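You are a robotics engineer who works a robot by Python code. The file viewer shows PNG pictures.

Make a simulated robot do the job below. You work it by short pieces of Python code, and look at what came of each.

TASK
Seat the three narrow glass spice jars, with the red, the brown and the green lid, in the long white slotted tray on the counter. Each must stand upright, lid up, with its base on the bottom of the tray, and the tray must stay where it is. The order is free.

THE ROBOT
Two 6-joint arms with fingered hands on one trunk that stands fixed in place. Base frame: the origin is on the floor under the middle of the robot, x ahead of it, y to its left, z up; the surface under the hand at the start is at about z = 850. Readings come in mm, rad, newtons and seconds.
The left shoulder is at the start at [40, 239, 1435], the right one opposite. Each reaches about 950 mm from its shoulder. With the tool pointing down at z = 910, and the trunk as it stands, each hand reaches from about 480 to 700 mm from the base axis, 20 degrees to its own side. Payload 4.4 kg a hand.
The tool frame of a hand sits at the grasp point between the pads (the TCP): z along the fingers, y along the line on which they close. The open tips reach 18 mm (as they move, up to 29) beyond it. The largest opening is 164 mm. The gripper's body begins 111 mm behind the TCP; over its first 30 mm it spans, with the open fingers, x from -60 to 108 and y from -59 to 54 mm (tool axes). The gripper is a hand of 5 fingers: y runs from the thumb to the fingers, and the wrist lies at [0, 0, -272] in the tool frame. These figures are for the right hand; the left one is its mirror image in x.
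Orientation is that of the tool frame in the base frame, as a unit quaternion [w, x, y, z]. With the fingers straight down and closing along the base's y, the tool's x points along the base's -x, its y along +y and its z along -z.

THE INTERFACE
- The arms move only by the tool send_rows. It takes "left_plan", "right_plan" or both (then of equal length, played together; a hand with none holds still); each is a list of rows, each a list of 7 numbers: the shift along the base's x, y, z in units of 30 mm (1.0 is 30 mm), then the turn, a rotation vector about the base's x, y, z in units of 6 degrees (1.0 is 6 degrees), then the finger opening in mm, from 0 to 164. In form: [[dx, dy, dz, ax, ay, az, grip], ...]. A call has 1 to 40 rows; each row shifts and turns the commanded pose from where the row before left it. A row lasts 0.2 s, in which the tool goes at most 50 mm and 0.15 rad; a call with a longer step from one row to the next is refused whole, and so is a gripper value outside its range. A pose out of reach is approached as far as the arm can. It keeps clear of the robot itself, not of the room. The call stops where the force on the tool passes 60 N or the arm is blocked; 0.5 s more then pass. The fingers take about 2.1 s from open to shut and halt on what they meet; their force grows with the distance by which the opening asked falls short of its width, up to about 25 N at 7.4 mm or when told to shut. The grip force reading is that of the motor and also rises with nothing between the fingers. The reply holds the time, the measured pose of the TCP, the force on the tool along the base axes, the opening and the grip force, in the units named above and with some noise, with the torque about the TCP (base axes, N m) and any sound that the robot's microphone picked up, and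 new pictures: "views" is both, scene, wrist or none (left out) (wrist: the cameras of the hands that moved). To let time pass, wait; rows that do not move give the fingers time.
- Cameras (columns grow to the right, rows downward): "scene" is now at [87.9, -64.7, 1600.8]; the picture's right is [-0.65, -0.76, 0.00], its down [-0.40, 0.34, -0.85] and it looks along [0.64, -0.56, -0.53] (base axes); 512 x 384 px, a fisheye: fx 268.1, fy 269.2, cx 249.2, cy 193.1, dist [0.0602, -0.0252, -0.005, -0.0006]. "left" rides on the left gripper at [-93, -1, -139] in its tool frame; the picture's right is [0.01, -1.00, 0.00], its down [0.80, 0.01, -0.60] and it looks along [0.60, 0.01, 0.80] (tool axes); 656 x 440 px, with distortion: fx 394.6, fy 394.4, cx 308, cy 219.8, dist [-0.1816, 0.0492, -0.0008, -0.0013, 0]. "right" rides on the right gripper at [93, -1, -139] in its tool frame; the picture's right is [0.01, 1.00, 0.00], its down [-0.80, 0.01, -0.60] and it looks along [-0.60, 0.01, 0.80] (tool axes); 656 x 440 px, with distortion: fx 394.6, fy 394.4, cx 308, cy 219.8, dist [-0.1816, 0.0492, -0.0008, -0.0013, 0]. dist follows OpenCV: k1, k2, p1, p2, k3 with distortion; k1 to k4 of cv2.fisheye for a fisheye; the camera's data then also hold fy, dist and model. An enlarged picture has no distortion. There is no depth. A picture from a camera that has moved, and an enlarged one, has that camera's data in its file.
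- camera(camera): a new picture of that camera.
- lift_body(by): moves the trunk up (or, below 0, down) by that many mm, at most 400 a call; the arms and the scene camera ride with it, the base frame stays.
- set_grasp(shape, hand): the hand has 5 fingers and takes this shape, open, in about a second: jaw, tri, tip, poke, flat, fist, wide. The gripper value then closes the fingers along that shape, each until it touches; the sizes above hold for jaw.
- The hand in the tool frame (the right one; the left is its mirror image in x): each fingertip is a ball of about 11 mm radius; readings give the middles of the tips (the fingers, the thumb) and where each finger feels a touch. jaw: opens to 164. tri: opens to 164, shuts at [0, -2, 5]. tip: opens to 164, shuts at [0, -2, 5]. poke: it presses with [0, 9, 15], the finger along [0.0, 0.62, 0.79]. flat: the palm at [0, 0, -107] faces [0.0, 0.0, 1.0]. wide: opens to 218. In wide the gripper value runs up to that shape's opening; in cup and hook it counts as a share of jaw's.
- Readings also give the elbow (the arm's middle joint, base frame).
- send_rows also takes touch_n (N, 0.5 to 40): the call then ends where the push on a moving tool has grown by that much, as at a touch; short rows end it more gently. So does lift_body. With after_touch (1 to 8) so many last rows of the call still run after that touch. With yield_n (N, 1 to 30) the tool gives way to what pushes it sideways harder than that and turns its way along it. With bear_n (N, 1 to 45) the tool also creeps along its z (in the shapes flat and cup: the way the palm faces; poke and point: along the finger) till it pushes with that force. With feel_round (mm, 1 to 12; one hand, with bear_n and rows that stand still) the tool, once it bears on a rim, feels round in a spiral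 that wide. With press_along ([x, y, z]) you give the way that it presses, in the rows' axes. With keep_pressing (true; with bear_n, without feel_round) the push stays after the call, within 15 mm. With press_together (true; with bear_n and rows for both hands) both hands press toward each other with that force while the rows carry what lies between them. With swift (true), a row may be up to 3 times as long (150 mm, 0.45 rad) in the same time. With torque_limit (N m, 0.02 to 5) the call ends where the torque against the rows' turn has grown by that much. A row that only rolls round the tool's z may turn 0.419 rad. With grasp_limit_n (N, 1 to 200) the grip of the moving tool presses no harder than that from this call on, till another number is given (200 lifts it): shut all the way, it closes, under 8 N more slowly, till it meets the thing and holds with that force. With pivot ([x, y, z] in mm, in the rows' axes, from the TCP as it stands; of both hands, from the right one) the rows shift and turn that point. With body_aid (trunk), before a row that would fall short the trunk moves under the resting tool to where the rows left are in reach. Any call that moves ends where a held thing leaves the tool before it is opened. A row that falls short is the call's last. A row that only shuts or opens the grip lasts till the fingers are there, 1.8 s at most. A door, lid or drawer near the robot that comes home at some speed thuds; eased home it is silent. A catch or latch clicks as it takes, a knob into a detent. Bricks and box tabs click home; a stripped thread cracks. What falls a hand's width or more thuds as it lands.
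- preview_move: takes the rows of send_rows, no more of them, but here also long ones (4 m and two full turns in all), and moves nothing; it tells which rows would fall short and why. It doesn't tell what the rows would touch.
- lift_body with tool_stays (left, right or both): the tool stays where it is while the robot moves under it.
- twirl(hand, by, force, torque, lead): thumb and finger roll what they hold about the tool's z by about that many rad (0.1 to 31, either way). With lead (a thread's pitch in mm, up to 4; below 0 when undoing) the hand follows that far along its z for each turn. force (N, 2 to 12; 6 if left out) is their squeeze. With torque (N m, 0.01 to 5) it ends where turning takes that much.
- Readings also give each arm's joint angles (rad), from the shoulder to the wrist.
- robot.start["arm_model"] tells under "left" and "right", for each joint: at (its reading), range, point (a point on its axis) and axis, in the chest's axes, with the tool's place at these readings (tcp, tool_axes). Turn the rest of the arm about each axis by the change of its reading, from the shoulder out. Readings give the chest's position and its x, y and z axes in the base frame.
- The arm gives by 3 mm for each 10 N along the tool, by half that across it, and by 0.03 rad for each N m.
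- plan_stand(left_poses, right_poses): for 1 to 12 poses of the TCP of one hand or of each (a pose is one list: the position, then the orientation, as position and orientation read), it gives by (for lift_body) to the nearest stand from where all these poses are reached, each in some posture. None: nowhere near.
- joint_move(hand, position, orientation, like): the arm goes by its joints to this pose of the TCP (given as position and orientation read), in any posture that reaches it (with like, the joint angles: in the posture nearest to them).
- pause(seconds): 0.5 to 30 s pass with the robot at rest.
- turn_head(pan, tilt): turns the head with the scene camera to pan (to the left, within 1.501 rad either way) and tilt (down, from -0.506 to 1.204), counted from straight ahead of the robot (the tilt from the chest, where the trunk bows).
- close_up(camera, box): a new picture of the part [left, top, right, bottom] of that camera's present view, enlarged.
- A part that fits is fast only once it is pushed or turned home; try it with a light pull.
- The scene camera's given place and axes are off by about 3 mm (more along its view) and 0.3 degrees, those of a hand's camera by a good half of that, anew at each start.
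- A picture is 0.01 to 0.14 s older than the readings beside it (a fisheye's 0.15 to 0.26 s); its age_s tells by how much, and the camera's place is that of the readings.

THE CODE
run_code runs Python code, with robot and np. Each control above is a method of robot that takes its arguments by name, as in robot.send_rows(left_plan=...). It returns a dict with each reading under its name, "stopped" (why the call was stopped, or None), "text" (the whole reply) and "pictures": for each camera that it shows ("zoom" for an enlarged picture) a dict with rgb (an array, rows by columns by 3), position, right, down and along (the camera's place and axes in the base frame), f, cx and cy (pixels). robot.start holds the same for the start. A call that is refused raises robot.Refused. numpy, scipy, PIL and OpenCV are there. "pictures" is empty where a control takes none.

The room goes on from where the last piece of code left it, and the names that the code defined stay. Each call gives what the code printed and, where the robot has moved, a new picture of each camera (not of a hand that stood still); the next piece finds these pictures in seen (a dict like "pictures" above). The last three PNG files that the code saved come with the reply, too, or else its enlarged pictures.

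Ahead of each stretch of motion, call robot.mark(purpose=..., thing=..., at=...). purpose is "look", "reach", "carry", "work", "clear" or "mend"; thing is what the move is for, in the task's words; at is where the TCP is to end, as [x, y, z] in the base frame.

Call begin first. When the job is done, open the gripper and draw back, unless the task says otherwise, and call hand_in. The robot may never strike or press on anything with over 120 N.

Request:
begin()

```text
The code runs in /workdir/runs/start0.
time_s: 0.0
left_position: [631.1, -21.5, 1110.4]
left_orientation: [-0.001, -0.001, 1.0, 0.0]
left_contact_force: [-0.2, 0.3, 0.9]
left_moment: [0.0, -0.03, 0.0]
left_grip_width: 164.1
left_gripper_force: 0.0
left_shape: jaw
left_fingertips: [[-43.6, 92.6, 6.1], [-14.6, 93.4, 6.2], [14.9, 92.9, 6.5], [43.1, 92.8, 6.3], [0.7, -97.6, 3.2]]
left_joint angles: [1.145, -0.161, 0.0, 0.904, 0.098, -1.958, 2.028]
left_elbow: [340.8, 121.5, 1291.3]
right_position: [365.3, -452.9, 1089.4]
right_orientation: [-0.002, -0.001, 1.0, 0.0]
right_contact_force: [-0.1, 0.0, -0.3]
right_moment: [0.04, 0.02, 0.03]
right_grip_width: 164.0
right_gripper_force: 0.1
right_shape: jaw
right_fingertips: [[43.0, 92.9, 7.9], [15.2, 93.0, 6.6], [-14.1, 93.0, 6.8], [-43.1, 92.9, 7.1], [-0.6, -96.5, 4.3]]
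right_joint angles: [0.049, 1.243, 0.0, 2.077, -1.841, 1.766, 2.072]
right_elbow: [62.0, -577.1, 1311.8]
trunk travel left (down, up): [-675.0, 67.0]
chest position: [9.4, -5.2, 1421.7]
chest axes: [[1.0, 0.0002, -0.007], [-0.0002, 1.0, 0.0037], [0.007, -0.0037, 1.0]]
head pan, tilt: [-0.712, 0.548]
at 0 s; pictures: scene, right, left
```

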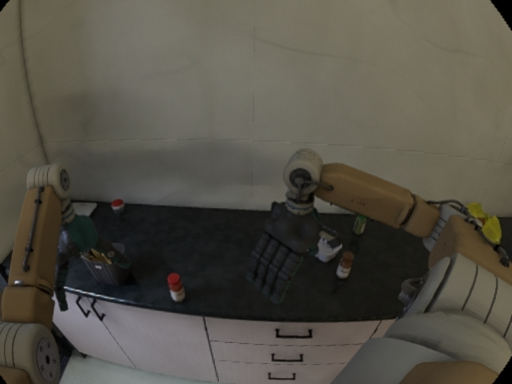

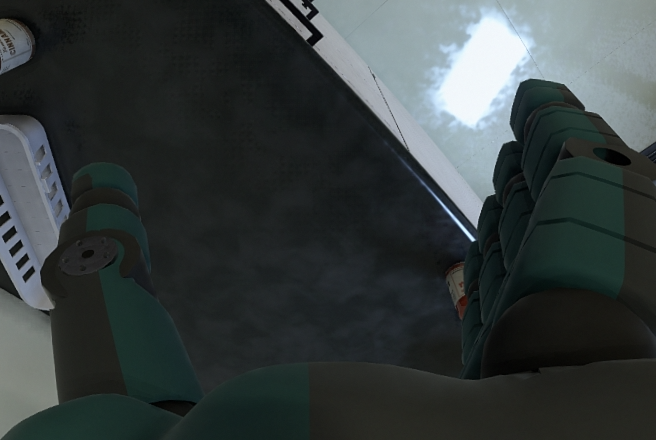

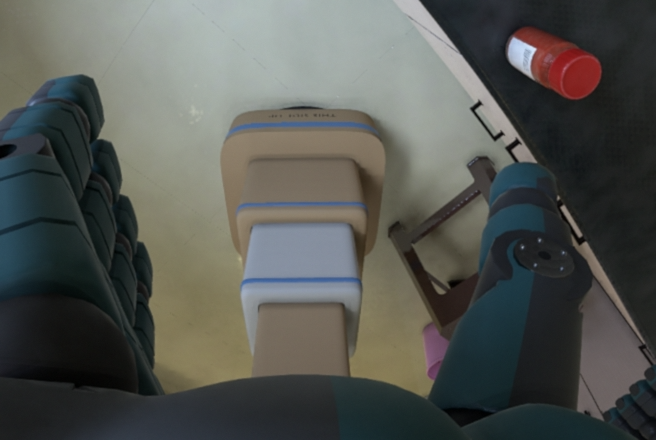

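```python
import numpy as np, cv2, json
from PIL import Image
s=robot.start
print(s.keys())
for k,v in s['pictures'].items():
    print(k,{a:(b if a!='rgb' else b.shape) for a,b in v.items()})
print(json.dumps(s['arm_model'],default=str))
r=robot.close_up(camera='scene',box=[290,190,410,300])
print(r['text'])
Image.fromarray(r['pictures']['zoom']['rgb']).save('a.png')
print({a:(b if a!='rgb' else b.shape) for a,b in r['pictures']['zoom'].items()})
r=robot.close_up(camera='scene',box=[60,180,220,320])
Image.fromarray(r['pictures']['zoom']['rgb']).save('b.png')
```

```text
dict_keys(['stopped', 'text', 'time_s', 'left_position', 'left_orientation', 'left_contact_force', 'left_moment', 'left_grip_width', 'left_gripper_force', 'left_shape', 'left_fingertips', 'left_joint angles', 'left_elbow', 'right_position', 'right_orientation', 'right_contact_force', 'right_moment', 'right_grip_width', 'right_gripper_force', 'right_shape', 'right_fingertips', 'right_joint angles', 'right_elbow', 'trunk travel left (down, up)', 'chest position', 'chest axes', 'head pan, tilt', 'pictures', 'arm_model'])
scene {'position': array([  87.9,  -64.7, 1600.8]), 'right': array([-0.6538, -0.7567,  0.0011]), 'down': array([-0.3993,  0.3438, -0.8499]), 'along': array([ 0.6428, -0.5561, -0.5269]), 'f': 268.1, 'cx': 249.2, 'cy': 193.1, 'fy': 269.2, 'dist': array([ 0.0602, -0.0252, -0.005 , -0.0006]), 'model': 'fisheye', 'age_s': 0.204, 'rgb': (384, 512, 3)}
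right {'position': array([ 274.3, -452.9, 1227.7]), 'right': array([-0.0129,  0.9999,  0.002 ]), 'down': array([0.8026, 0.0092, 0.5965]), 'along': array([ 0.5964,  0.0094, -0.8027]), 'f': 394.6, 'cx': 308.0, 'cy': 219.8, 'fy': 394.4, 'dist': array([-0.1816,  0.0492, -0.0008, -0.0013,  0.    ]), 'model': 'radial', 'age_s': 0.115, 'rgb': (440, 656, 3)}
left {'position': array([ 724.3,  -21.1, 1248.6]), 'right': array([-0.0084, -0.9999,  0.0011]), 'down': array([-0.7998,  0.0074,  0.6002]), 'along': array([-0.6001,  0.0042, -0.7998]), 'f': 394.6, 'cx': 308.0, 'cy': 219.8, 'fy': 394.4, 'dist': array([-0.1816,  0.0492, -0.0008, -0.0013,  0.    ]), 'model': 'radial', 'age_s': 0.1, 'rgb': (440, 656, 3)}
{"left": {"at": [1.14546, -0.16022, 0.0, 0.90373, 0.09721, -1.95843, 2.02807], "range": [[-1.15192, 2.96706], [-0.40143, 2.56563], [0.0, 0.0], [0.03491, 2.51327], [-2.86234, 2.86234], [-2.00713, 2.00713], [-3.00197, 3.00197]], "point": [[11.6, 175.7, 0.5], [30.9, 244.1, 12.3], [117.7, 210.4, -38.5], [333.0, 123.8, -130.0], [431.4, 78.9, -117.4], [615.0, -10.9, -30.8], [615.6, -11.3, -85.8]], "axis": [[0.0017, -0.9564, -0.292], [0.4075, -0.2659, 0.8736], [0.0, 0.0, 0.0], [-0.404, -0.9105, -0.0887], [-0.8268, 0.4049, -0.3904], [-0.4401, -0.898, 0.0007], [-0.0117, 0.0065, 0.9999]], "slides": [false, false, false, false, false, false, false], "tcp": [618.1, -12.7, -302.8], "tool_axes": [[-0.9999, -0.0016, -0.0117], [-0.0015, 1.0, -0.0065], [0.0117, -0.0065, -0.9999]]}, "right": {"at": [0.04852, 1.24215, 0.0, 2.07712, -1.84202, 1.76627, 2.07083], "range": [[-1.15192, 2.96706], [-0.40143, 2.56563], [0.0, 0.0], [0.03491, 2.51327], [-2.86234, 2.86234], [-2.00713, 2.00713], [-3.00197, 3.00197]], "point": [[11.5, -165.1, 1.8], [12.6, -237.1, 2.1], [15.8, -337.6, -31.7], [54.1, -571.6, -108.9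], [159.5, -547.7, -95.8], [350.1, -442.9, -51.4], [350.6, -443.2, -106.4]], "axis": [[-0.0018, -0.9542, 0.2991], [-0.9985, -0.0145, -0.0522], [0.0, 0.0, 0.0], [-0.0448, -0.3195, 0.9465], [0.8585, 0.4722, 0.2001], [-0.4801, 0.8771, -0.0097], [0.0099, -0.0057, -0.9999]], "slides": [false, false, false, false, false, false, false], "tcp": [352.8, -444.4, -323.4], "tool_axes": [[-1.0, -0.0008, -0.0098], [-0.0008, 1.0, -0.0057], [0.0099, -0.0057, -0.9999]]}}
3.45 times; it has an f, cx and cy of its own
{'position': array([  87.9,  -64.7, 1600.8]), 'right': array([-0.6538, -0.7567,  0.0011]), 'down': array([-0.3993,  0.3438, -0.8499]), 'along': array([ 0.6428, -0.5561, -0.5269]), 'f': 925.0, 'cx': -142.0, 'cy': 45.3, 'age_s': 0.204, 'rgb': (512, 512, 3)}
at 0 s; pictures: a.png, b.png
```

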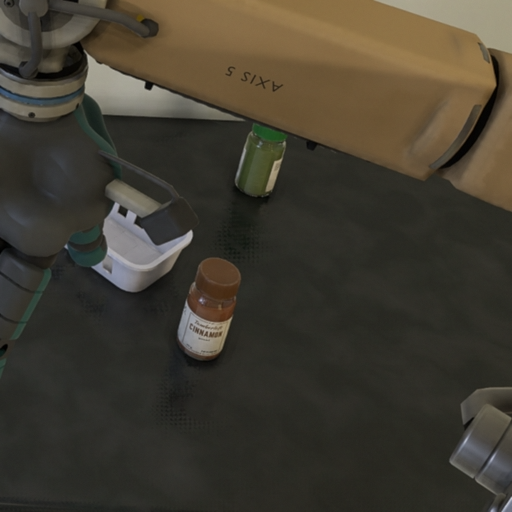

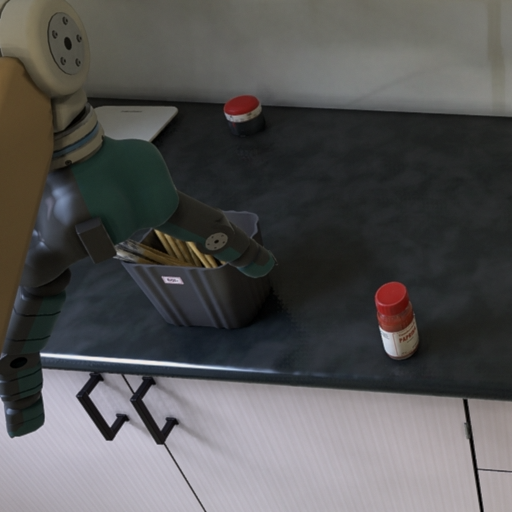

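```python
from scipy.spatial.transform import Rotation as Rot
def ray(p,u,v):
    K=np.array([[p['f'],0,p['cx']],[0,p.get('fy',p['f']),p['cy']],[0,0,1.]])
    pt=np.array([[[u,v]]],float)
    if p.get('model')=='fisheye': x,y=cv2.fisheye.undistortPoints(pt,K,np.array(p['dist']))[0,0]
    elif p.get('model')=='radial': x,y=cv2.undistortPointsIter(pt,K,np.array(p['dist']),None,None,(3,100,1e-9))[0,0]
    else: x,y=(u-p['cx'])/p['f'],(v-p['cy'])/p['f']
    d=x*np.array(p['right'])+y*np.array(p['down'])+np.array(p['along'])
    return np.array(p['position']),d/np.linalg.norm(d)
def onz(p,u,v,z):
    o,d=ray(p,u,v); return o+d*(z-o[2])/d[2]
def proj(p,P):
    P=np.atleast_2d(np.array(P,float))-p['position']
    c=np.stack([P@p['right'],P@p['down'],P@p['along']],1)
    K=np.array([[p['f'],0,p['cx']],[0,p.get('fy',p['f']),p['cy']],[0,0,1.]])
    if p.get('model')=='fisheye': return cv2.fisheye.projectPoints(c[None],np.zeros(3),np.zeros(3),K,np.array(p['dist']))[0][0]
    D=np.array(p['dist']) if p.get('model')=='radial' else np.zeros(5)
    return cv2.projectPoints(c,np.zeros(3),np.zeros(3),K,D)[0][:,0]
def tri(*obs):
    A=np.zeros((3,3));b=np.zeros(3);R=[]
    for p,u,v in obs:
        o,d=ray(p,u,v);M=np.eye(3)-np.outer(d,d);A+=M;b+=M@o;R.append((o,M))
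    X=np.linalg.solve(A,b)
    return X,[round(float(np.linalg.norm(M@(X-o))),1) for o,M in R]
Z={}
def zoom(name,cam,box,save=True):
    r=robot.close_up(camera=cam,box=box); p=r['pictures']['zoom']; Z[name]=p
    if save: Image.fromarray(p['rgb']).save(name+'.png')
    return p
np.set_printoptions(precision=1,suppress=True)
zoom('red_s','scene',[152,263,202,313])
zoom('red_l','left',[490,0,620,130])
zoom('tray_r','right',[0,0,200,330])
```

```text
at 0 s; pictures: red_s.png, red_l.png, tray_r.png
```

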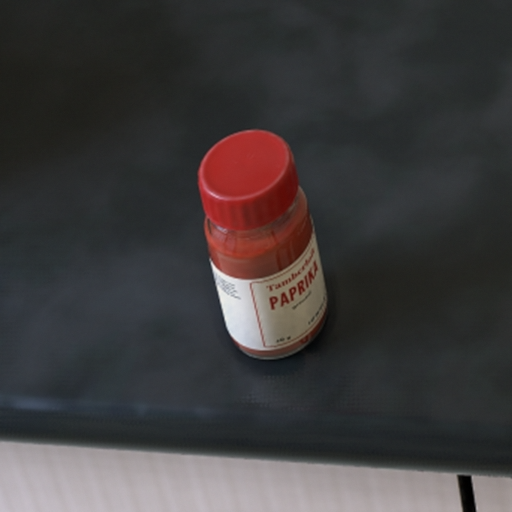

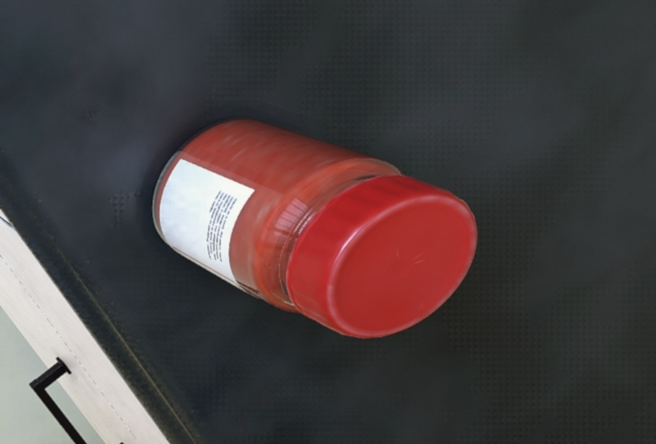

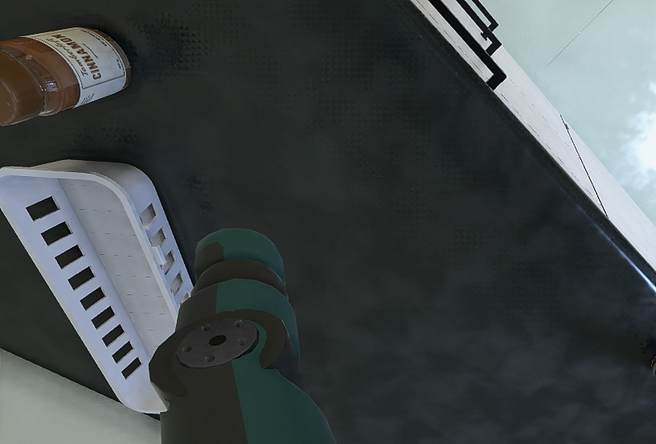

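```python
zoom('br_s','scene',[310,232,370,292])
zoom('gr_s','scene',[330,195,390,255])
zoom('all_s','scene',[230,170,440,330])
```

```text
at 0 s; pictures: br_s.png, gr_s.png, all_s.png
```

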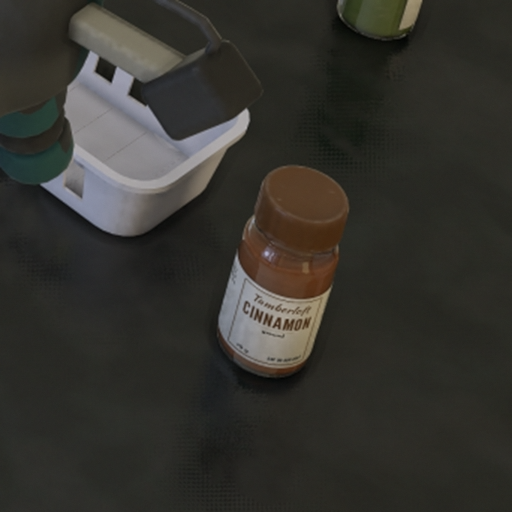

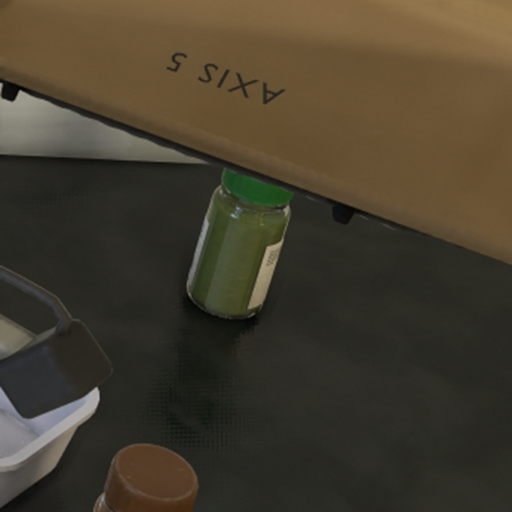

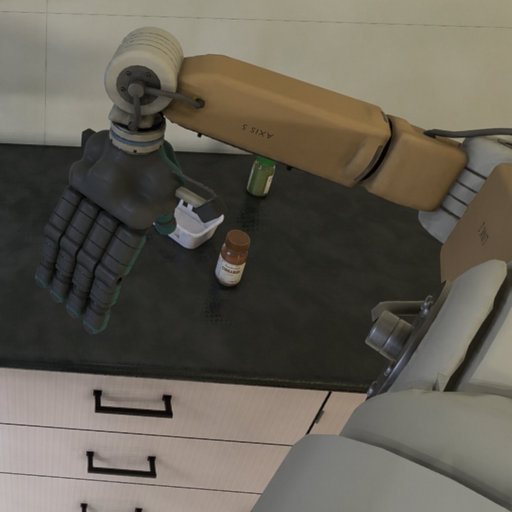

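```python
S=robot.start['pictures']
print('red top',tri((Z['red_s'],246,165),(Z['red_l'],403,265)))
for z in (850,):
    print('red base',onz(Z['red_s'],279,322,z),onz(Z['red_l'],215,185,z))
    print('br base',onz(Z['br_s'],264,342,z),onz(Z['tray_r'],108,58,z))
    print('gr base',onz(Z['gr_s'],226,292,z))
    print('edge',[onz(Z['all_s'],u,v,z) for u,v in [(0,360),(300,382),(360,385)]], onz(Z['red_s'],0,415,z),onz(Z['red_s'],512,450,z))
    print('wall',[onz(Z['all_s'],u,v,z) for u,v in [(0,144),(230,153)]])
for z in (940,950,960):
    print('br top',z,onz(Z['br_s'],304,194,z), 'red',onz(Z['red_s'],246,165,z))
for z in (890,900,910):
    print(z,[onz(Z['tray_r'],u,v,z) for u,v in [(0,175),(110,175),(140,410),(165,290)]],[onz(Z['br_s'],u,v,z) for u,v in [(140,188),(248,118),(75,150)]])
print(tri((Z['tray_r'],110,180),(Z['br_s'],140,188)))
```

```text
red top (array([ 646.5, -238. ,  958.8]), [0.0, 0.0])
red base [ 651.5 -238.2  850. ] [ 644.4 -242.3  850. ]
br base [ 343.9 -744.9  850. ] [ 337.  -732.2  850. ]
gr base [  436.1 -1017.3   850. ]
edge [array([ 487. , -329.1,  850. ]), array([ 162.7, -650.8,  850. ]), array([ 101.6, -714.6,  850. ])] [ 688.1 -126.6  850. ] [ 531.8 -283.3  850. ]
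wall [array([ 954.7, -682.5,  850. ]), array([  551.4, -1091.7,   850. ])]
br top 940 [ 349.  -755.3  940. ] red [ 662.8 -243.   940. ]
br top 950 [ 345.  -744.9  950. ] red [ 654.1 -240.3  950. ]
br top 960 [ 341.1 -734.4  960. ] red [ 645.4 -237.6  960. ]
890 [array([ 412.1, -823.8,  890. ]), array([ 411.1, -739.8,  890. ]), array([ 686.1, -837.4,  890. ]), array([ 519.4, -741.9,  890. ])] [array([ 425.5, -748.1,  890. ]), array([ 417.9, -834.8,  890. ]), array([ 463.5, -745.5,  890. ])]
900 [array([ 408.1, -812.8,  900. ]), array([ 407.1, -731.3,  900. ]), array([ 673.9, -826. ,  900. ]), array([ 512.1, -733.3,  900. ])] [array([ 420.8, -738.5,  900. ]), array([ 413.2, -824. ,  900. ]), array([ 458.2, -735.9,  900. ])]
910 [array([ 404. , -801.8,  910. ]), array([ 403. , -722.8,  910. ]), array([ 661.7, -814.6,  910. ]), array([ 504.9, -724.8,  910. ])] [array([ 416. , -728.9,  910. ]), array([ 408.6, -813.1,  910. ]), array([ 452.9, -726.3,  910. ])]
(array([ 380.3, -663.4,  979.8]), [3.0, 3.0])
at 0 s; pictures: none, as the robot has not moved
```

```python
from scipy.optimize import least_squares
AM=robot.start['arm_model']
C0=np.array(robot.start['chest position']); CA=np.array(robot.start['chest axes']).T
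def fk(hand,q,dz=0,pts=False):
    m=AM[hand]; R=np.eye(3); t=np.zeros(3); P=[]
    for i in range(7):
        a=np.array(m['axis'][i]); p=np.array(m['point'][i])
        P.append(R@p+t)
        if np.linalg.norm(a)<.5: continue
        Ri=Rot.from_rotvec(a/np.linalg.norm(a)*(q[i]-m['at'][i])).as_matrix()
        t=t+R@(p-Ri@p); R=R@Ri
    pos=CA@(R@np.array(m['tcp'])+t)+C0+[0,0,dz]
    Rt=CA@R@np.array(m['tool_axes']).T
    if pts: return pos,Rt,np.array([CA@p+C0+[0,0,dz] for p in P])
    return pos,Rt
print(fk('right',AM['right']['at'],pts=True))
print(fk('left',AM['left']['at'])[0])
def Rtool(az,th):
    a,t=np.radians(az),np.radians(th)
    z=np.array([np.cos(a)*np.cos(t),np.sin(a)*np.cos(t),-np.sin(t)]); y=np.array([np.sin(a),-np.cos(a),0]); x=np.cross(y,z)
    return np.stack([x,y,z],1)
def quat(R):
    q=Rot.from_matrix(R).as_quat(); return [float(q[3]),*map(float,q[:3])]
def Rq(q): return Rot.from_quat([q[1],q[2],q[3],q[0]]).as_matrix()
idx=[0,1,3,4,5,6]
def ik(hand,P,R,dz,q0):
    rg=np.array(AM[hand]['range'])[idx]
    def f(x):
        q=np.zeros(7);q[idx]=x;p,Rt=fk(hand,q,dz)
        return np.r_[p-P,300*Rot.from_matrix(Rt@R.T).as_rotvec()]
    x0=np.clip(np.array(q0)[idx],rg[:,0]+1e-3,rg[:,1]-1e-3)
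    r=least_squares(f,x0,bounds=(rg[:,0],rg[:,1]),max_nfev=60)
    q=np.zeros(7);q[idx]=r.x
    return q,np.linalg.norm(r.fun)
np.set_printoptions(precision=2,suppress=True,linewidth=150)
T={'red':([646,-238,945],0),'brown':([341,-738,945],-57),'green':([436,-1017,945],-62),'far':([610,-785,950],-43),'mid':([530,-785,950],-47),'near':([450,-785,950],-52)}
q0=[0.3,1.2,0,1.2,-1.5,0.8,0]
for th in (30,40,50):
  for dz in (0,-150,-250):
    print('th',th,'dz',dz)
    for k,(P,az) in T.items():
        q,e=ik('right',np.array(P,float),Rtool(az,th),dz,q0)
        print('  ',k,q,round(e,1),fk('right',q,dz,True)[2][3])
```

```text
(array([ 360. , -448.3, 1094.2]), array([[-1., -0.,  0.],
       [-0.,  1., -0.],
       [-0., -0., -1.]]), array([[  20.9, -170.3, 1422.8],
       [  22.1, -242.3, 1422.8],
       [  25. , -342.7, 1388.6],
       [  62.9, -576.4, 1310.3],
       [ 168.3, -552.5, 1322.8],
       [ 359.2, -447.8, 1366.2],
       [ 359.3, -447.9, 1311.2]]))
[ 625.4  -16.7 1114.5]
th 30 dz 0
   red [ 0.08  0.12  0.    1.58 -2.86  0.59 -1.69] 35.5 [  81.53 -283.24 1075.3 ]
   brown [-0.45  1.15  0.    1.68 -2.86  0.84 -0.15] 81.8 [ -60.87 -561.7  1289.66]
   green [ 0.43  0.95  0.    0.17 -2.86  0.1  -0.81] 43.4 [ 175.55 -518.61 1257.15]
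   far [ 0.38  0.78  0.    0.68 -2.86  0.32 -0.96] 22.4 [ 174.91 -481.08 1206.55]
   mid [ 0.09  0.89  0.    1.07 -2.86  0.5  -0.73] 38.6 [  80.42 -514.98 1203.18]
   near [-0.13  1.    0.    1.31 -2.86  0.62 -0.5 ] 53.6 [  12.01 -539.4  1229.07]
th 30 dz -150
   red [ 0.19  0.26  0.    1.94 -2.86  1.07 -1.48] 41.1 [ 122.14 -328.3   942.88]
   brown [-0.73  1.76  0.    2.01 -2.86  1.04  0.53] 34.6 [   2.88 -591.2  1333.48]
   green [ 0.29  1.15  0.    0.58 -2.62  0.44 -0.88] 0.0 [ 123.3  -559.82 1148.36]
   far [ 0.25  0.99  0.    1.22 -2.86  0.76 -0.75] 3.7 [ 123.06 -532.58 1094.  ]
   mid [-0.02  1.14  0.    1.48 -2.86  0.84 -0.47] 8.2 [  47.11 -563.5  1124.24]
   near [-0.29  1.33  0.    1.68 -2.86  0.9  -0.13] 14.8 [  -6.87 -586.1  1189.41]
th 30 dz -250
   red [ 0.36  0.34  0.    2.09 -2.86  1.37 -1.34] 32.1 [ 180.39 -350.71  872.41]
   brown [-0.75  1.94  0.    2.09 -2.86  1.22  0.71] 52.3 [  46.85 -578.08 1280.46]
   green [ 0.18  1.33  0.    0.82 -2.49  0.63 -0.83] 0.0 [  88.31 -583.3  1098.54]
   far [ 0.27  1.15  0.    1.36 -2.72  0.92 -0.75] 0.0 [ 119.08 -559.53 1044.58]
   mid [-0.05  1.38  0.    1.61 -2.7   0.93 -0.38] 0.0 [  42.88 -589.84 1104.75]
   near [-0.63  1.93  0.    1.78 -2.75  0.79  0.45] 3.1 [  45.99 -578.57 1279.93]
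th 40 dz 0
   red [ 0.17  0.17  0.    1.6  -2.86  0.89 -1.6 ] 39.9 [ 114.42 -299.18 1084.53]
   brown [-0.44  1.12  0.    1.69 -2.86  0.88 -0.17] 33.7 [ -62.64 -556.54 1278.91]
   green [ 0.47  1.    0.    0.18 -2.37  0.28 -1.31] 49.2 [ 179.81 -526.05 1274.06]
   far [ 0.43  0.8   0.    0.71 -2.81  0.54 -1.02] 0.0 [ 186.88 -482.07 1216.04]
   mid [ 0.13  0.87  0.    1.1  -2.86  0.68 -0.74] 2.2 [  93.44 -511.57 1202.62]
   near [-0.1   0.97  0.    1.34 -2.86  0.76 -0.51] 10.6 [  20.58 -535.07 1222.39]
th 40 dz -150
   red [ 0.31  0.27  0.    1.92 -2.86  1.34 -1.42] 34.3 [ 165.06 -330.09  958.72]
   brown [-0.88  1.93  0.    1.97 -2.85  0.87  0.73] 9.7 [  40.29 -580.34 1374.31]
   green [ 0.63  1.17  0.    0.17 -2.32  0.52 -1.45] 1.2 [ 192.55 -547.87 1195.85]
   far [ 0.35  1.01  0.    1.14 -2.66  0.91 -0.94] 0.0 [ 148.67 -534.04 1112.42]
   mid [ 0.06  1.17  0.    1.43 -2.63  0.95 -0.65] 0.0 [  66.95 -567.02 1136.83]
   near [-0.25  1.38  0.    1.64 -2.63  0.92 -0.28] 0.0 [   4.85 -589.75 1202.88]
th 40 dz -250
   red [ 0.48  0.33  0.    2.03 -2.86  1.61 -1.31] 21.1 [ 222.42 -339.77  892.97]
   brown [-0.62  1.93  0.    2.   -2.57  1.11  0.46] 69.3 [  45.97 -578.61 1279.9 ]
   green [ 0.43  1.32  0.    0.58 -2.32  0.79 -1.2 ] 0.0 [ 135.37 -575.51 1116.31]
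   far [ 0.4   1.16  0.    1.24 -2.54  1.08 -0.94] 0.0 [ 147.9  -556.51 1061.13]
   mid [ 0.06  1.4   0.    1.51 -2.42  1.03 -0.61] 0.0 [  63.06 -589.96 1114.44]
   near [-0.53  1.93  0.    1.69 -2.34  0.72  0.06] 7.8 [  47.76 -577.77 1282.49]
th 50 dz 0
   red [ 0.28  0.2   0.    1.57 -2.86  1.14 -1.53] 38.1 [ 154.03 -305.48 1098.4 ]
   brown [-0.41  1.12  0.    1.68 -2.76  0.93 -0.24] 0.0 [ -55.98 -557.12 1276.79]
   green [ 0.5   1.04  0.    0.17 -2.28  0.46 -1.41] 63.4 [ 183.46 -531.99 1289.69]
   far [ 0.59  0.82  0.    0.51 -2.6   0.67 -1.28] 0.0 [ 228.39 -480.12 1251.23]
   mid [ 0.23  0.91  0.    1.01 -2.63  0.83 -0.95] 0.0 [ 120.75 -517.68 1220.83]
   near [-0.04  1.01  0.    1.29 -2.64  0.87 -0.68] 0.0 [  41.22 -541.76 1233.54]
th 50 dz -150
   red [ 0.44  0.27  0.    1.84 -2.86  1.56 -1.38] 25.6 [ 206.88 -323.91  978.25]
   brown [-0.79  1.93  0.    1.87 -2.48  0.74  0.4 ] 22.9 [  42.65 -579.71 1376.29]
   green [ 0.67  1.2   0.    0.17 -2.31  0.71 -1.48] 23.7 [ 194.78 -550.66 1212.13]
   far [ 0.5   1.02  0.    0.97 -2.53  1.06 -1.12] 0.0 [ 185.29 -528.73 1134.9 ]
   mid [ 0.18  1.18  0.    1.3  -2.42  1.09 -0.85] 0.0 [  95.86 -566.7  1148.23]
   near [-0.15  1.41  0.    1.54 -2.33  0.99 -0.51] 0.0 [  23.91 -591.95 1213.  ]
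th 50 dz -250
   red [ 0.61  0.31  0.    1.92 -2.86  1.8  -1.31] 10.5 [ 260.63 -325.94  917.59]
   brown [-0.48  1.93  0.    1.83 -2.14  1.04  0.05] 75.0 [  48.42 -577.43 1283.63]
   green [ 0.83  1.3   0.    0.17 -2.4   0.87 -1.51] 13.6 [ 198.72 -555.65 1164.9 ]
   far [ 0.58  1.13  0.    1.06 -2.46  1.23 -1.12] 0.0 [ 187.9  -545.19 1078.83]
   mid [ 0.23  1.36  0.    1.37 -2.26  1.2  -0.84] 0.0 [  94.79 -584.48 1110.18]
   near [-0.45  1.93  0.    1.57 -1.91  0.74 -0.35] 0.7 [  48.97 -577.09 1284.65]
at 0 s; pictures: none, as the robot has not moved
```

```python
p=zoom('t1','right',[0,100,100,220])
p=zoom('t2','right',[0,210,100,330])
p=zoom('t3','scene',[300,220,350,270])
```

```text
at 0 s; pictures: t1.png, t2.png, t3.png
```

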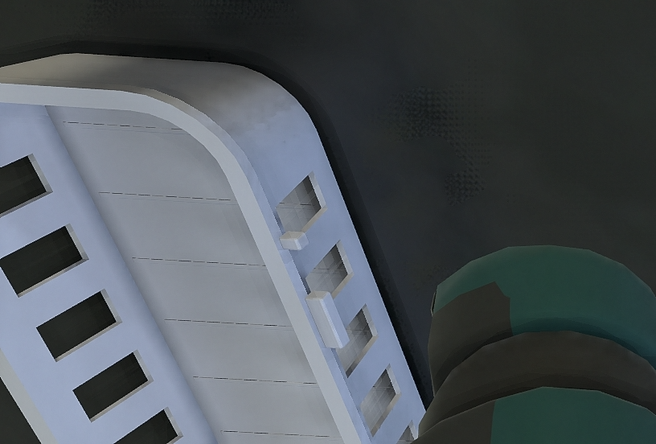

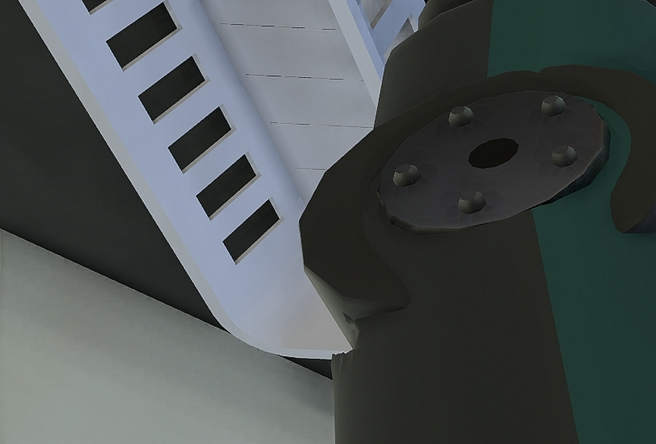

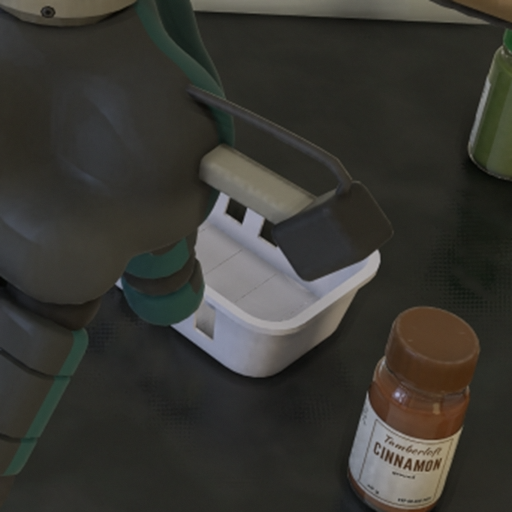

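```python
def circ(c,r,z,n=60):
    a=np.linspace(0,2*np.pi,n); return np.stack([c[0]+r*np.cos(a),c[1]+r*np.sin(a),np.full(n,z)],1)
def overlay(p,curves,name=None,scale=1,cols=None):
    im=np.ascontiguousarray(p['rgb']).copy()
    if scale!=1: im=cv2.resize(im,None,fx=scale,fy=scale,interpolation=cv2.INTER_CUBIC)
    for i,c in enumerate(curves):
        uv=(proj(p,c)+.5)*scale-.5
        cv2.polylines(im,[np.round(uv*16).astype(np.int32)],False,(cols[i] if cols else (0,255,255)),1,cv2.LINE_AA,4)
    if name: Image.fromarray(im).save(name)
    return im
def jar(c,z0=851,H=108,rl=21,rb=23.5,hl=20,hb=76):
    return [circ(c,rl-1,z0+H),circ(c,rl,z0+H-hl),circ(c,rb,z0+hb),circ(c,rb,z0+3)]
overlay(Z['red_s'],jar([646.5,-238]),'a.png',2)
overlay(Z['red_l'],jar([646.5,-238]),'b.png',2)
overlay(Z['br_s'],jar([341,-735]),'c.png',2)
```

```text
at 0 s; pictures: a.png, b.png, c.png
```

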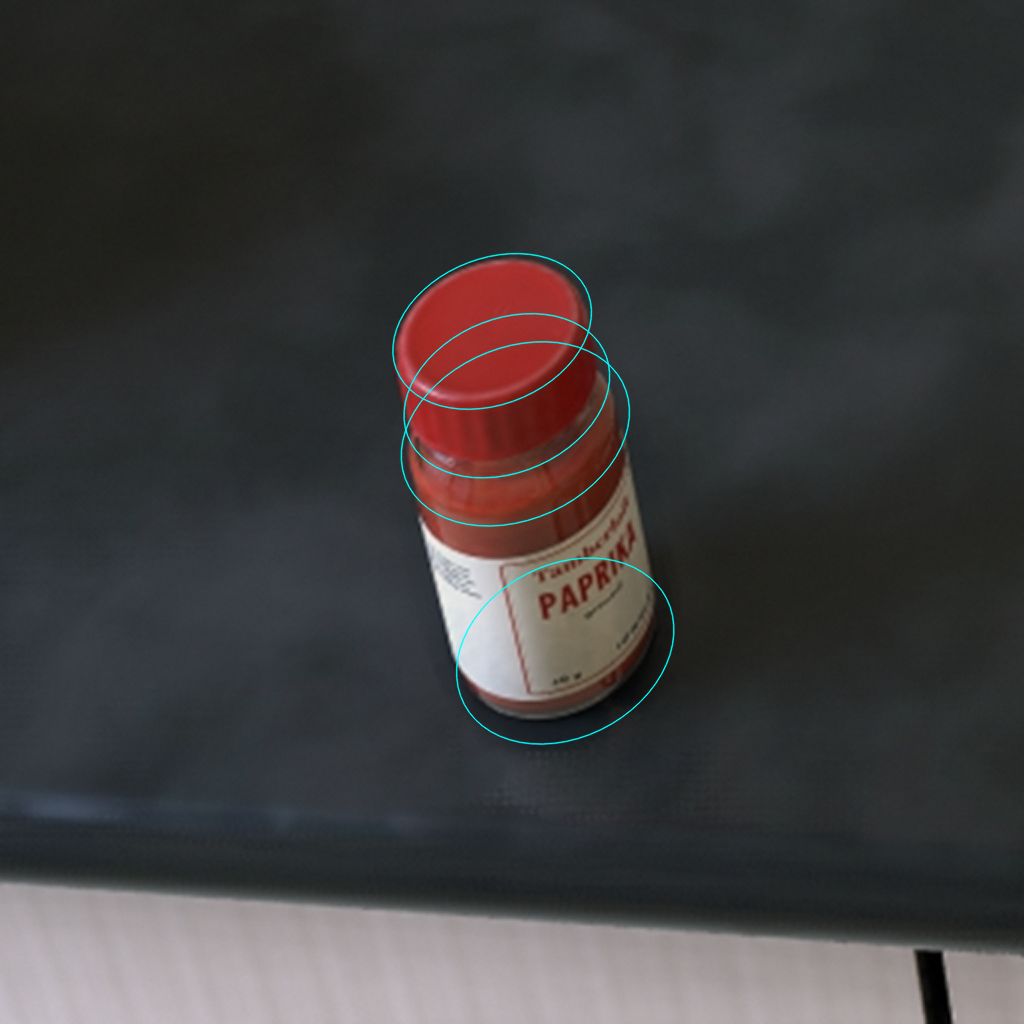

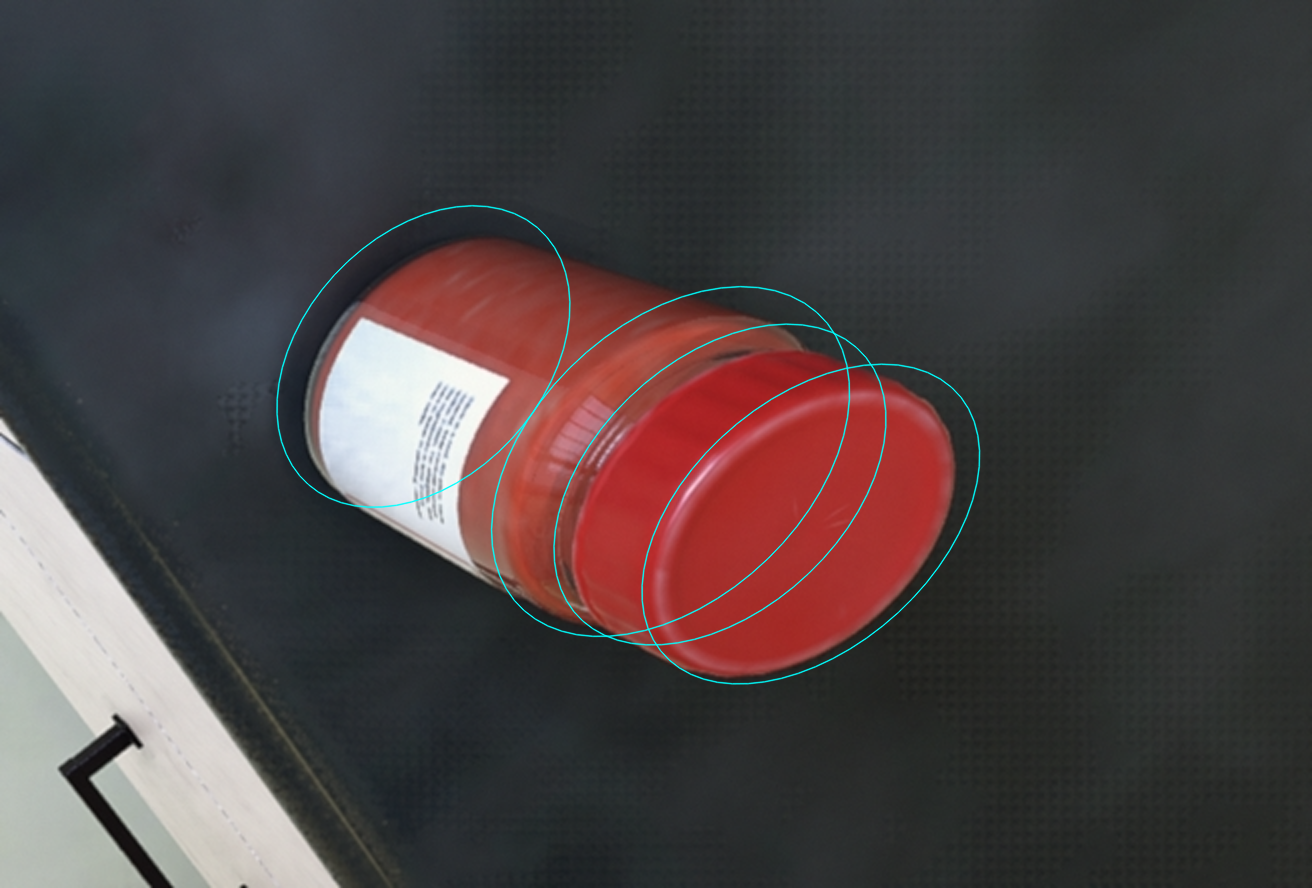

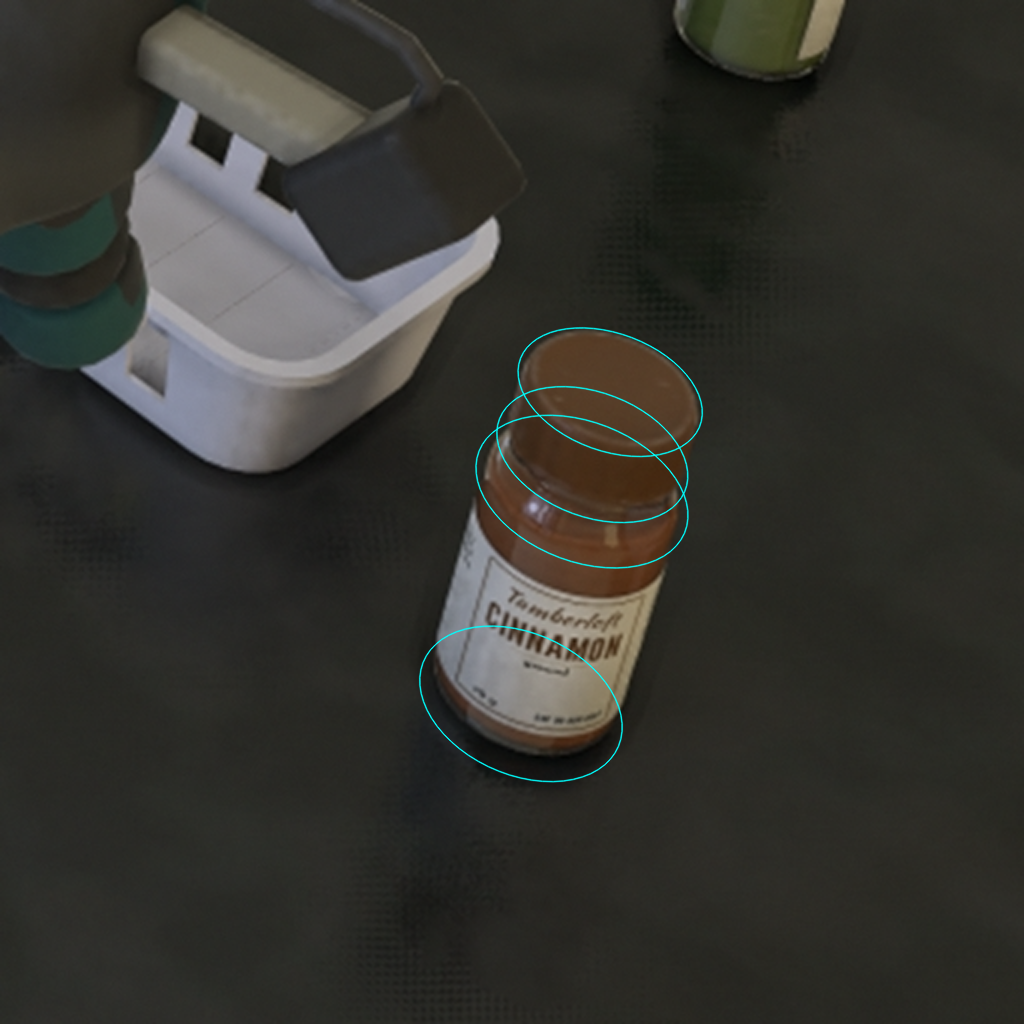

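```python
def cres(p,pts,c,r,z,s=2):
    out=[]
    uv=proj(p,circ(c,r,z,720))
    for u,v in pts:
        u=(u+.5)/s-.5; v=(v+.5)/s-.5
        X=onz(p,u,v,z); 
        d=np.linalg.norm(uv-[u,v],axis=1).min()*np.sign(np.linalg.norm(X[:2]-c)-r)
        out.append(d*np.dot(X-p['position'],p['along'])/p['f'])
    return out
L=dict(top=[(955,470),(935,410),(890,377),(940,540),(880,618),(800,665),(735,677),(690,668)],lb=[(575,545),(600,470),(660,405),(730,362),(790,350),(590,610)],base=[(305,420),(322,345),(360,297),(420,255),(480,238),(325,480)])
Sx=dict(top=[(397,350),(420,300),(470,268),(510,260),(560,273),(583,305)],lb=[(412,432),(440,454),(480,460),(530,447),(575,415),(595,380)],base=[(470,695),(500,712),(540,718),(590,706),(630,678),(655,635)])
def f(x):
    c=x[:2];zt,zl,zb,rl,rb=x[2:7];r=[]
    for p,D,cc in((Z['red_l'],L,c),(Z['red_s'],Sx,c+x[7:9])):
        r+=cres(p,D['top'],cc,rl,zt)+cres(p,D['lb'],cc,rl,zl)+cres(p,D['base'],cc,rb,zb)
    return np.r_[r,x[7:9]*0.1]
r=least_squares(f,[646,-238,957,941,858,19,21,0,0],diff_step=None,x_scale=1,jac='3-point')
print(r.x,np.std(r.fun))
OFF=np.array(robot.start['right_position'])-fk('right',AM['right']['at'])[0]
C0=C0+OFF
rg=np.array(AM['right']['range'])
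def margin(q): return np.min(np.minimum(q-rg[:,0],rg[:,1]-q)[[0,1,4,5,6]])
T={'red':[646,-238,945],'brown':[341,-738,945],'green':[436,-1017,945],'far':[610,-785,948],'mid':[530,-785,948],'near':[455,-785,948]}
for dz in (0,-100,-200):
  for th in (42,55,65):
    print('dz',dz,'th',th)
    for k,P in T.items():
        ok=[]
        for az in range(-110,31,10):
            q,e=ik('right',np.array(P,float),Rtool(az,th),dz,[0.3,1.0,0,1.2,-2.3,0.9,-0.8])
            if e<.5 and margin(q)>.05 and q[3]>.3: ok.append(az)
        print('   ',k,ok)
```

```text
[ 644.39 -240.9   953.44  937.37  854.74   19.26   21.38    6.18    2.36] 0.3593322423948463
dz 0 th 42
    red [20, 30]
    brown [-20, -10]
    green []
    far [-40, -30, -20]
    mid [-40, -30, -20, -10, 0]
    near [-40, -30, -20, -10, 0]
dz 0 th 55
    red [20, 30]
    brown [-100, -90, -80, -70, -60, -50, -40, -30, -20, -10, 0, 10]
    green []
    far [-50, -40]
    mid [-60, -50, -40, -30, -20, -10]
    near [-70, -60, -50, -40, -30, -20, -10, 0, 10]
dz 0 th 65
    red [20, 30]
    brown [-110, -100, -90, -80, -70, -60, -50, -40, -30, -20, -10, 0, 10, 20, 30]
    green []
    far []
    mid [-80, -70, -60, -50, -40, -30, -20, -10]
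    near [-100, -90, -80, -70, -60, -50, -40, -30, -20, -10, 0, 10]
dz -100 th 42
    red [20, 30]
    brown [-70, -60]
    green []
    far [-40, -30, -20, -10, 0]
    mid [-50, -40, -30, -20, -10, 0, 10]
    near [-60, -50, -40, -30, -20, -10, 0, 10]
dz -100 th 55
    red [20, 30]
    brown [-110, -100, -90, -80, -70, -60]
    green []
    far [-60, -50, -40, -30, -20, -10]
    mid [-70, -60, -50, -40, -30, -20, -10, 0, 10]
    near [-90, -80, -70, -60, -50, -40, -30, -20, -10, 0, 10, 20]
dz -100 th 65
    red [20, 30]
    brown [-110, -100, -90, -80, -70, -60, 0, 10, 20, 30]
    green []
    far []
    mid [-90, -80, -70, -60, -50, -40, -30, -20, -10, 0]
    near [-110, -100, -90, -80, -70, -60, -50, -40, -30, -20, -10, 0, 10, 20]
dz -200 th 42
    red [20, 30]
    brown [-100, -90]
    green [-70, -60, -50]
    far [-50, -40, -30, -20, -10, 0]
    mid [-60, -50, -40, -30, -20, -10, 0, 10]
    near [-80, -70, -60, -50, 0, 10, 20]
dz -200 th 55
    red [10, 20, 30]
    brown [-110, -100, -90]
    green []
    far [-60, -50, -40, -30, -20, -10, 0]
    mid [-80, -70, -60, -50, -40, -30, -20, -10, 0, 10]
    near [-100, -90, -80, -70, -60, -50, -40, -30, -20, -10, 0, 10, 20]
dz -200 th 65
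    red [10, 20, 30]
    brown [-110, -100]
    green []
    far [-60, -50, -40, -30, -20]
    mid [-90, -80, -70, -60, -50, -40, -30, -20, -10, 0, 10]
    near [-110, -100, -90, -80, -70, -60, -50, -40, -30, -20, -10, 0, 10, 20]
at 0 s; pictures: none, as the robot has not moved
```

```python
robot.mark(purpose='reach',thing='spice jar with the brown lid',at=[340,-737,947])
r=robot.set_grasp(shape='tri',hand='right')
print(r['text'])
last=r
```

```text
time_s: 0.9
left_position: [631.2, -21.1, 1110.7]
left_orientation: [-0.001, -0.001, 1.0, 0.0]
left_contact_force: [-0.9, -0.4, 0.2]
left_moment: [0.0, 0.01, 0.01]
left_grip_width: 164.1
left_gripper_force: 0.1
left_shape: jaw
left_fingertips: [[-43.6, 92.6, 6.1], [-14.6, 93.4, 6.2], [14.9, 92.9, 6.5], [43.1, 92.8, 6.3], [0.7, -97.6, 3.2]]
left_joint angles: [1.147, -0.159, 0.0, 0.902, 0.098, -1.96, 2.028]
left_elbow: [342.4, 119.5, 1289.8]
right_position: [364.8, -453.1, 1089.1]
right_orientation: [-0.002, -0.001, 1.0, 0.001]
right_contact_force: [-0.2, -1.0, 0.2]
right_moment: [0.03, 0.01, 0.01]
right_grip_width: 164.0
right_gripper_force: 0.0
right_shape: tri
right_fingertips: [[43.0, 92.9, 7.9], [15.2, 93.0, 6.6], [-14.1, 93.0, 6.8], [-43.1, 92.9, 7.1], [-0.6, -96.5, 4.3]]
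right_joint angles: [0.047, 1.243, 0.0, 2.075, -1.84, 1.766, 2.07]
right_elbow: [62.0, -577.1, 1311.8]
trunk travel left (down, up): [-675.0, 67.0]
chest position: [9.4, -5.3, 1421.7]
chest axes: [[1.0, 0.0, -0.007], [0.0, 1.0, 0.0038], [0.007, -0.0038, 1.0]]
head pan, tilt: [-0.712, 0.548]
at 1 s; pictures: scene
```

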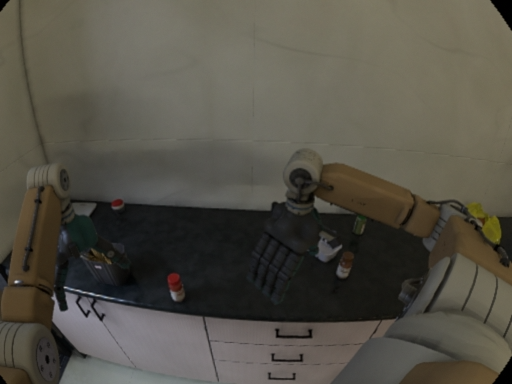

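```python
from scipy.interpolate import CubicSpline, PchipInterpolator
def cur(hand='right'):
    return np.array(last[hand+'_position'],float),Rq(last[hand+'_orientation'])
def azth(R):
    y=R[:,1]; az=np.degrees(np.arctan2(y[0],-y[1])); a=np.radians(az)
    z=R[:,2]; th=np.degrees(np.arctan2(-z[2],z[0]*np.cos(a)+z[1]*np.sin(a)))
    return az,th
def path(wps,vmax=40,wmax=0.125,n=None,az0=None,ease=(True,True)):
    """wps: list of (x,y,z,az,th,grip); smooth path from the present pose"""
    P0,R0=cur(); a0,t0=azth(R0)
    if az0 is not None: a0=a0+360*round((az0-a0)/360)
    E=Rot.from_matrix(R0@Rtool(a0,t0).T).as_rotvec()
    W=np.array([[*P0,a0,t0,G['right']]]+[list(w) for w in wps],float)
    d=np.diff(W,axis=0)
    seg=np.maximum(np.linalg.norm(d[:,:3],axis=1)/vmax,np.radians(np.hypot(d[:,3],d[:,4]))/wmax)+1e-3
    s=np.r_[0,np.cumsum(seg)]
    sp=PchipInterpolator(s,W) if len(W)>2 else (lambda u: W[0]+np.outer(u/s[-1],d[0]))
    ss=np.linspace(0,s[-1],400); X=sp(ss); dd=np.diff(X,axis=0)
    c=np.r_[0,np.cumsum(np.maximum(np.linalg.norm(dd[:,:3],axis=1)/vmax,np.radians(np.hypot(dd[:,3],dd[:,4]))/wmax)+1e-9)]
    N=n or int(np.ceil(c[-1]+1.1*sum(ease)))
    v=np.ones(N)
    if ease[0]: v[0]=min(v[0],.3); v[1:2]=np.minimum(v[1:2],.65)
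    if ease[1]: v[-1]=min(v[-1],.3); v[-2:-1]=np.minimum(v[-2:-1],.65)
    u=np.cumsum(v)/v.sum()
    X=sp(np.interp(u*c[-1],c,ss))
    poses=[(x[:3],Rot.from_rotvec(E*(1-k)).as_matrix()@Rtool(x[3],x[4]),x[5]) for x,k in zip(X,u)]
    return poses
def rows_of(poses,hand='right'):
    P,R=cur(hand); rows=[]
    for p,Rn,g in poses:
        rows.append([*map(float,(p-P)/30),*map(float,np.degrees(Rot.from_matrix(Rn@R.T).as_rotvec())/6),float(np.clip(g,0,164))]); P,R=p,Rn
    return rows
def check(poses,dz=None,every=2):
    if dz is None: dz=last['chest position'][2]-1421.7
    q=np.array(last['right_joint angles'])
    for i,(p,R,g) in enumerate(poses):
        q,e=ik('right',p,R,dz,q)
        if i%every==0 or i==len(poses)-1 or e>1: print(i,p.round(0),np.round(azth(R)),q,round(e,1),round(g))
def show(r,keys=('stopped','time_s','right_position','right_contact_force','right_moment','right_grip_width','right_gripper_force','right_fingertips','right_joint angles','chest position')):
    for k in keys: print(k,r.get(k))
    print('az,th',np.round(azth(Rq(r['right_orientation'])),2),'y_z',round(Rq(r['right_orientation'])[2,1],4))
    for k in r:
        if k not in robot.start and k not in keys: print(k,r[k])
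def go(poses,**kw):
    global last
    r=robot.send_rows(right_plan=rows_of(poses),**kw); last=r; G['right']=poses[-1][2]; show(r); return r
G={'right':164,'left':164}
Pg=np.array([340,-737,947.]); Rg=Rtool(-55,55); Pp=Pg-100*Rg[:,2]
ps=path([(*Pp,-55,55,100)],az0=-180)
check(ps)
print(robot.preview_move(right_plan=rows_of(ps))['text'])
```

```text
0 [ 364. -457. 1088.] [-178.   89.] [ 0.05  1.24  0.    2.06 -1.84  1.78  2.02] 0.0 163
2 [ 359. -478. 1083.] [-167.   86.] [ 0.06  1.23  0.    2.   -1.85  1.82  1.77] 0.0 157
4 [ 353. -503. 1077.] [-154.   83.] [ 0.07  1.21  0.    1.94 -1.9   1.89  1.48] 0.0 151
6 [ 347. -528. 1070.] [-141.   79.] [ 0.07  1.19  0.    1.91 -1.98  1.94  1.2 ] 0.0 144
8 [ 341. -553. 1064.] [-127.   75.] [ 0.04  1.18  0.    1.91 -2.08  1.94  0.94] 0.0 137
10 [ 334. -578. 1057.] [-114.   72.] [-0.02  1.21  0.    1.93 -2.17  1.89  0.7 ] 0.0 130
12 [ 328. -603. 1051.] [-101.   68.] [-0.12  1.26  0.    1.97 -2.23  1.77  0.5 ] 0.0 124
14 [ 322. -628. 1045.] [-88.  64.] [-0.27  1.37  0.    2.01 -2.28  1.57  0.35] 0.0 117
16 [ 316. -653. 1038.] [-74.  60.] [-0.48  1.55  0.    2.04 -2.32  1.26  0.29] 0.0 110
18 [ 310. -678. 1032.] [-61.  57.] [-0.87  1.93  0.    2.02 -2.49  0.77  0.55] 1.7 103
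19 [ 308. -686. 1030.] [-57.  56.] [-0.91  1.93  0.    2.   -2.6   0.72  0.57] 6.0 101
20 [ 307. -690. 1029.] [-55.  55.] [-0.94  1.93  0.    1.99 -2.66  0.69  0.59] 7.8 100
right hand would fall short: row 20 (row 20: the arm can't take that pose from this posture; short by 6.0 mm and 0.052 rad; the last pose is in reach with the trunk moved by 50.0 mm; with body_aid the robot looks for a place from which the rows are in reach)
right fingertips at the last pose, as now bent (base frame): [[251.0, -773.0, 1050.0], [238.0, -754.0, 1033.0], [225.0, -735.0, 1017.0], [211.0, -716.0, 1001.0], [385.0, -635.0, 1028.0]]
at 1 s; pictures: scene
```

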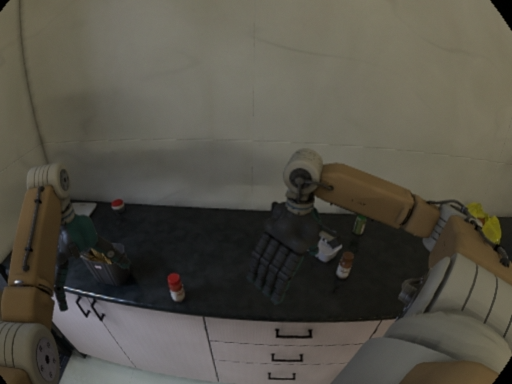

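```python
Pp=np.array([337,-718,1022.])
ps=path([(*Pp,-78,56,100)],az0=-180)
check(ps)
print(robot.preview_move(right_plan=rows_of(ps))['text'])
for P,az in [((340,-737,947),-78),((345,-740,1030),-76),((450,-765,1040),-60),((600,-785,1030),-45),((600,-785,948),-45)]:
    print(P,ik('right',np.array(P,float),Rtool(az,56),0,[0,1.2,0,1.5,-2.3,1,0]))
```

```text
0 [ 364. -458. 1088.] [-178.   89.] [ 0.05  1.24  0.    2.05 -1.84  1.78  2.02] 0.0 163
2 [ 361. -486. 1081.] [-167.   86.] [ 0.07  1.22  0.    1.96 -1.86  1.84  1.75] 0.0 156
4 [ 358. -519. 1072.] [-155.   81.] [ 0.09  1.19  0.    1.87 -1.93  1.91  1.43] 0.0 148
6 [ 354. -552. 1064.] [-142.   77.] [ 0.1   1.15  0.    1.81 -2.05  1.97  1.13] 0.0 140
8 [ 351. -586. 1056.] [-129.   73.] [ 0.09  1.14  0.    1.78 -2.18  1.97  0.84] 0.0 132
10 [ 347. -619. 1047.] [-116.   69.] [ 0.04  1.15  0.    1.78 -2.29  1.91  0.59] 0.0 124
12 [ 344. -652. 1039.] [-103.   64.] [-0.05  1.18  0.    1.8  -2.37  1.79  0.38] 0.0 116
14 [ 340. -686. 1030.] [-90.  60.] [-0.17  1.25  0.    1.82 -2.43  1.6   0.21] 0.0 108
16 [ 338. -713. 1023.] [-80.  57.] [-0.3   1.32  0.    1.83 -2.47  1.38  0.11] 0.0 101
17 [ 337. -718. 1022.] [-78.  56.] [-0.33  1.33  0.    1.83 -2.47  1.34  0.1 ] 0.0 100
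every row is in reach
right fingertips at the last pose, as now bent (base frame): [[254.0, -775.0, 1043.0], [249.0, -752.0, 1027.0], [244.0, -729.0, 1011.0], [239.0, -705.0, 995.0], [431.0, -699.0, 1022.0]]
(340, -737, 947) (array([-0.24,  1.08,  0.  ,  1.64, -2.67,  1.29, -0.07]), np.float64(3.720351384143667e-13))
(345, -740, 1030) (array([-0.33,  1.38,  0.  ,  1.77, -2.42,  1.26,  0.04]), np.float64(1.16831981274593e-13))
(450, -765, 1040) (array([-0.02,  1.21,  0.  ,  1.49, -2.44,  1.2 , -0.5 ]), np.float64(3.798399589850175e-13))
(600, -785, 1030) (array([ 0.53,  0.95,  0.  ,  0.82, -2.54,  1.04, -1.17]), np.float64(1.45878668938394e-11))
(600, -785, 948) (array([ 0.61,  0.85,  0.  ,  0.5 , -2.57,  0.81, -1.28]), np.float64(1.0522717525922937e-12))
at 1 s; pictures: scene
```

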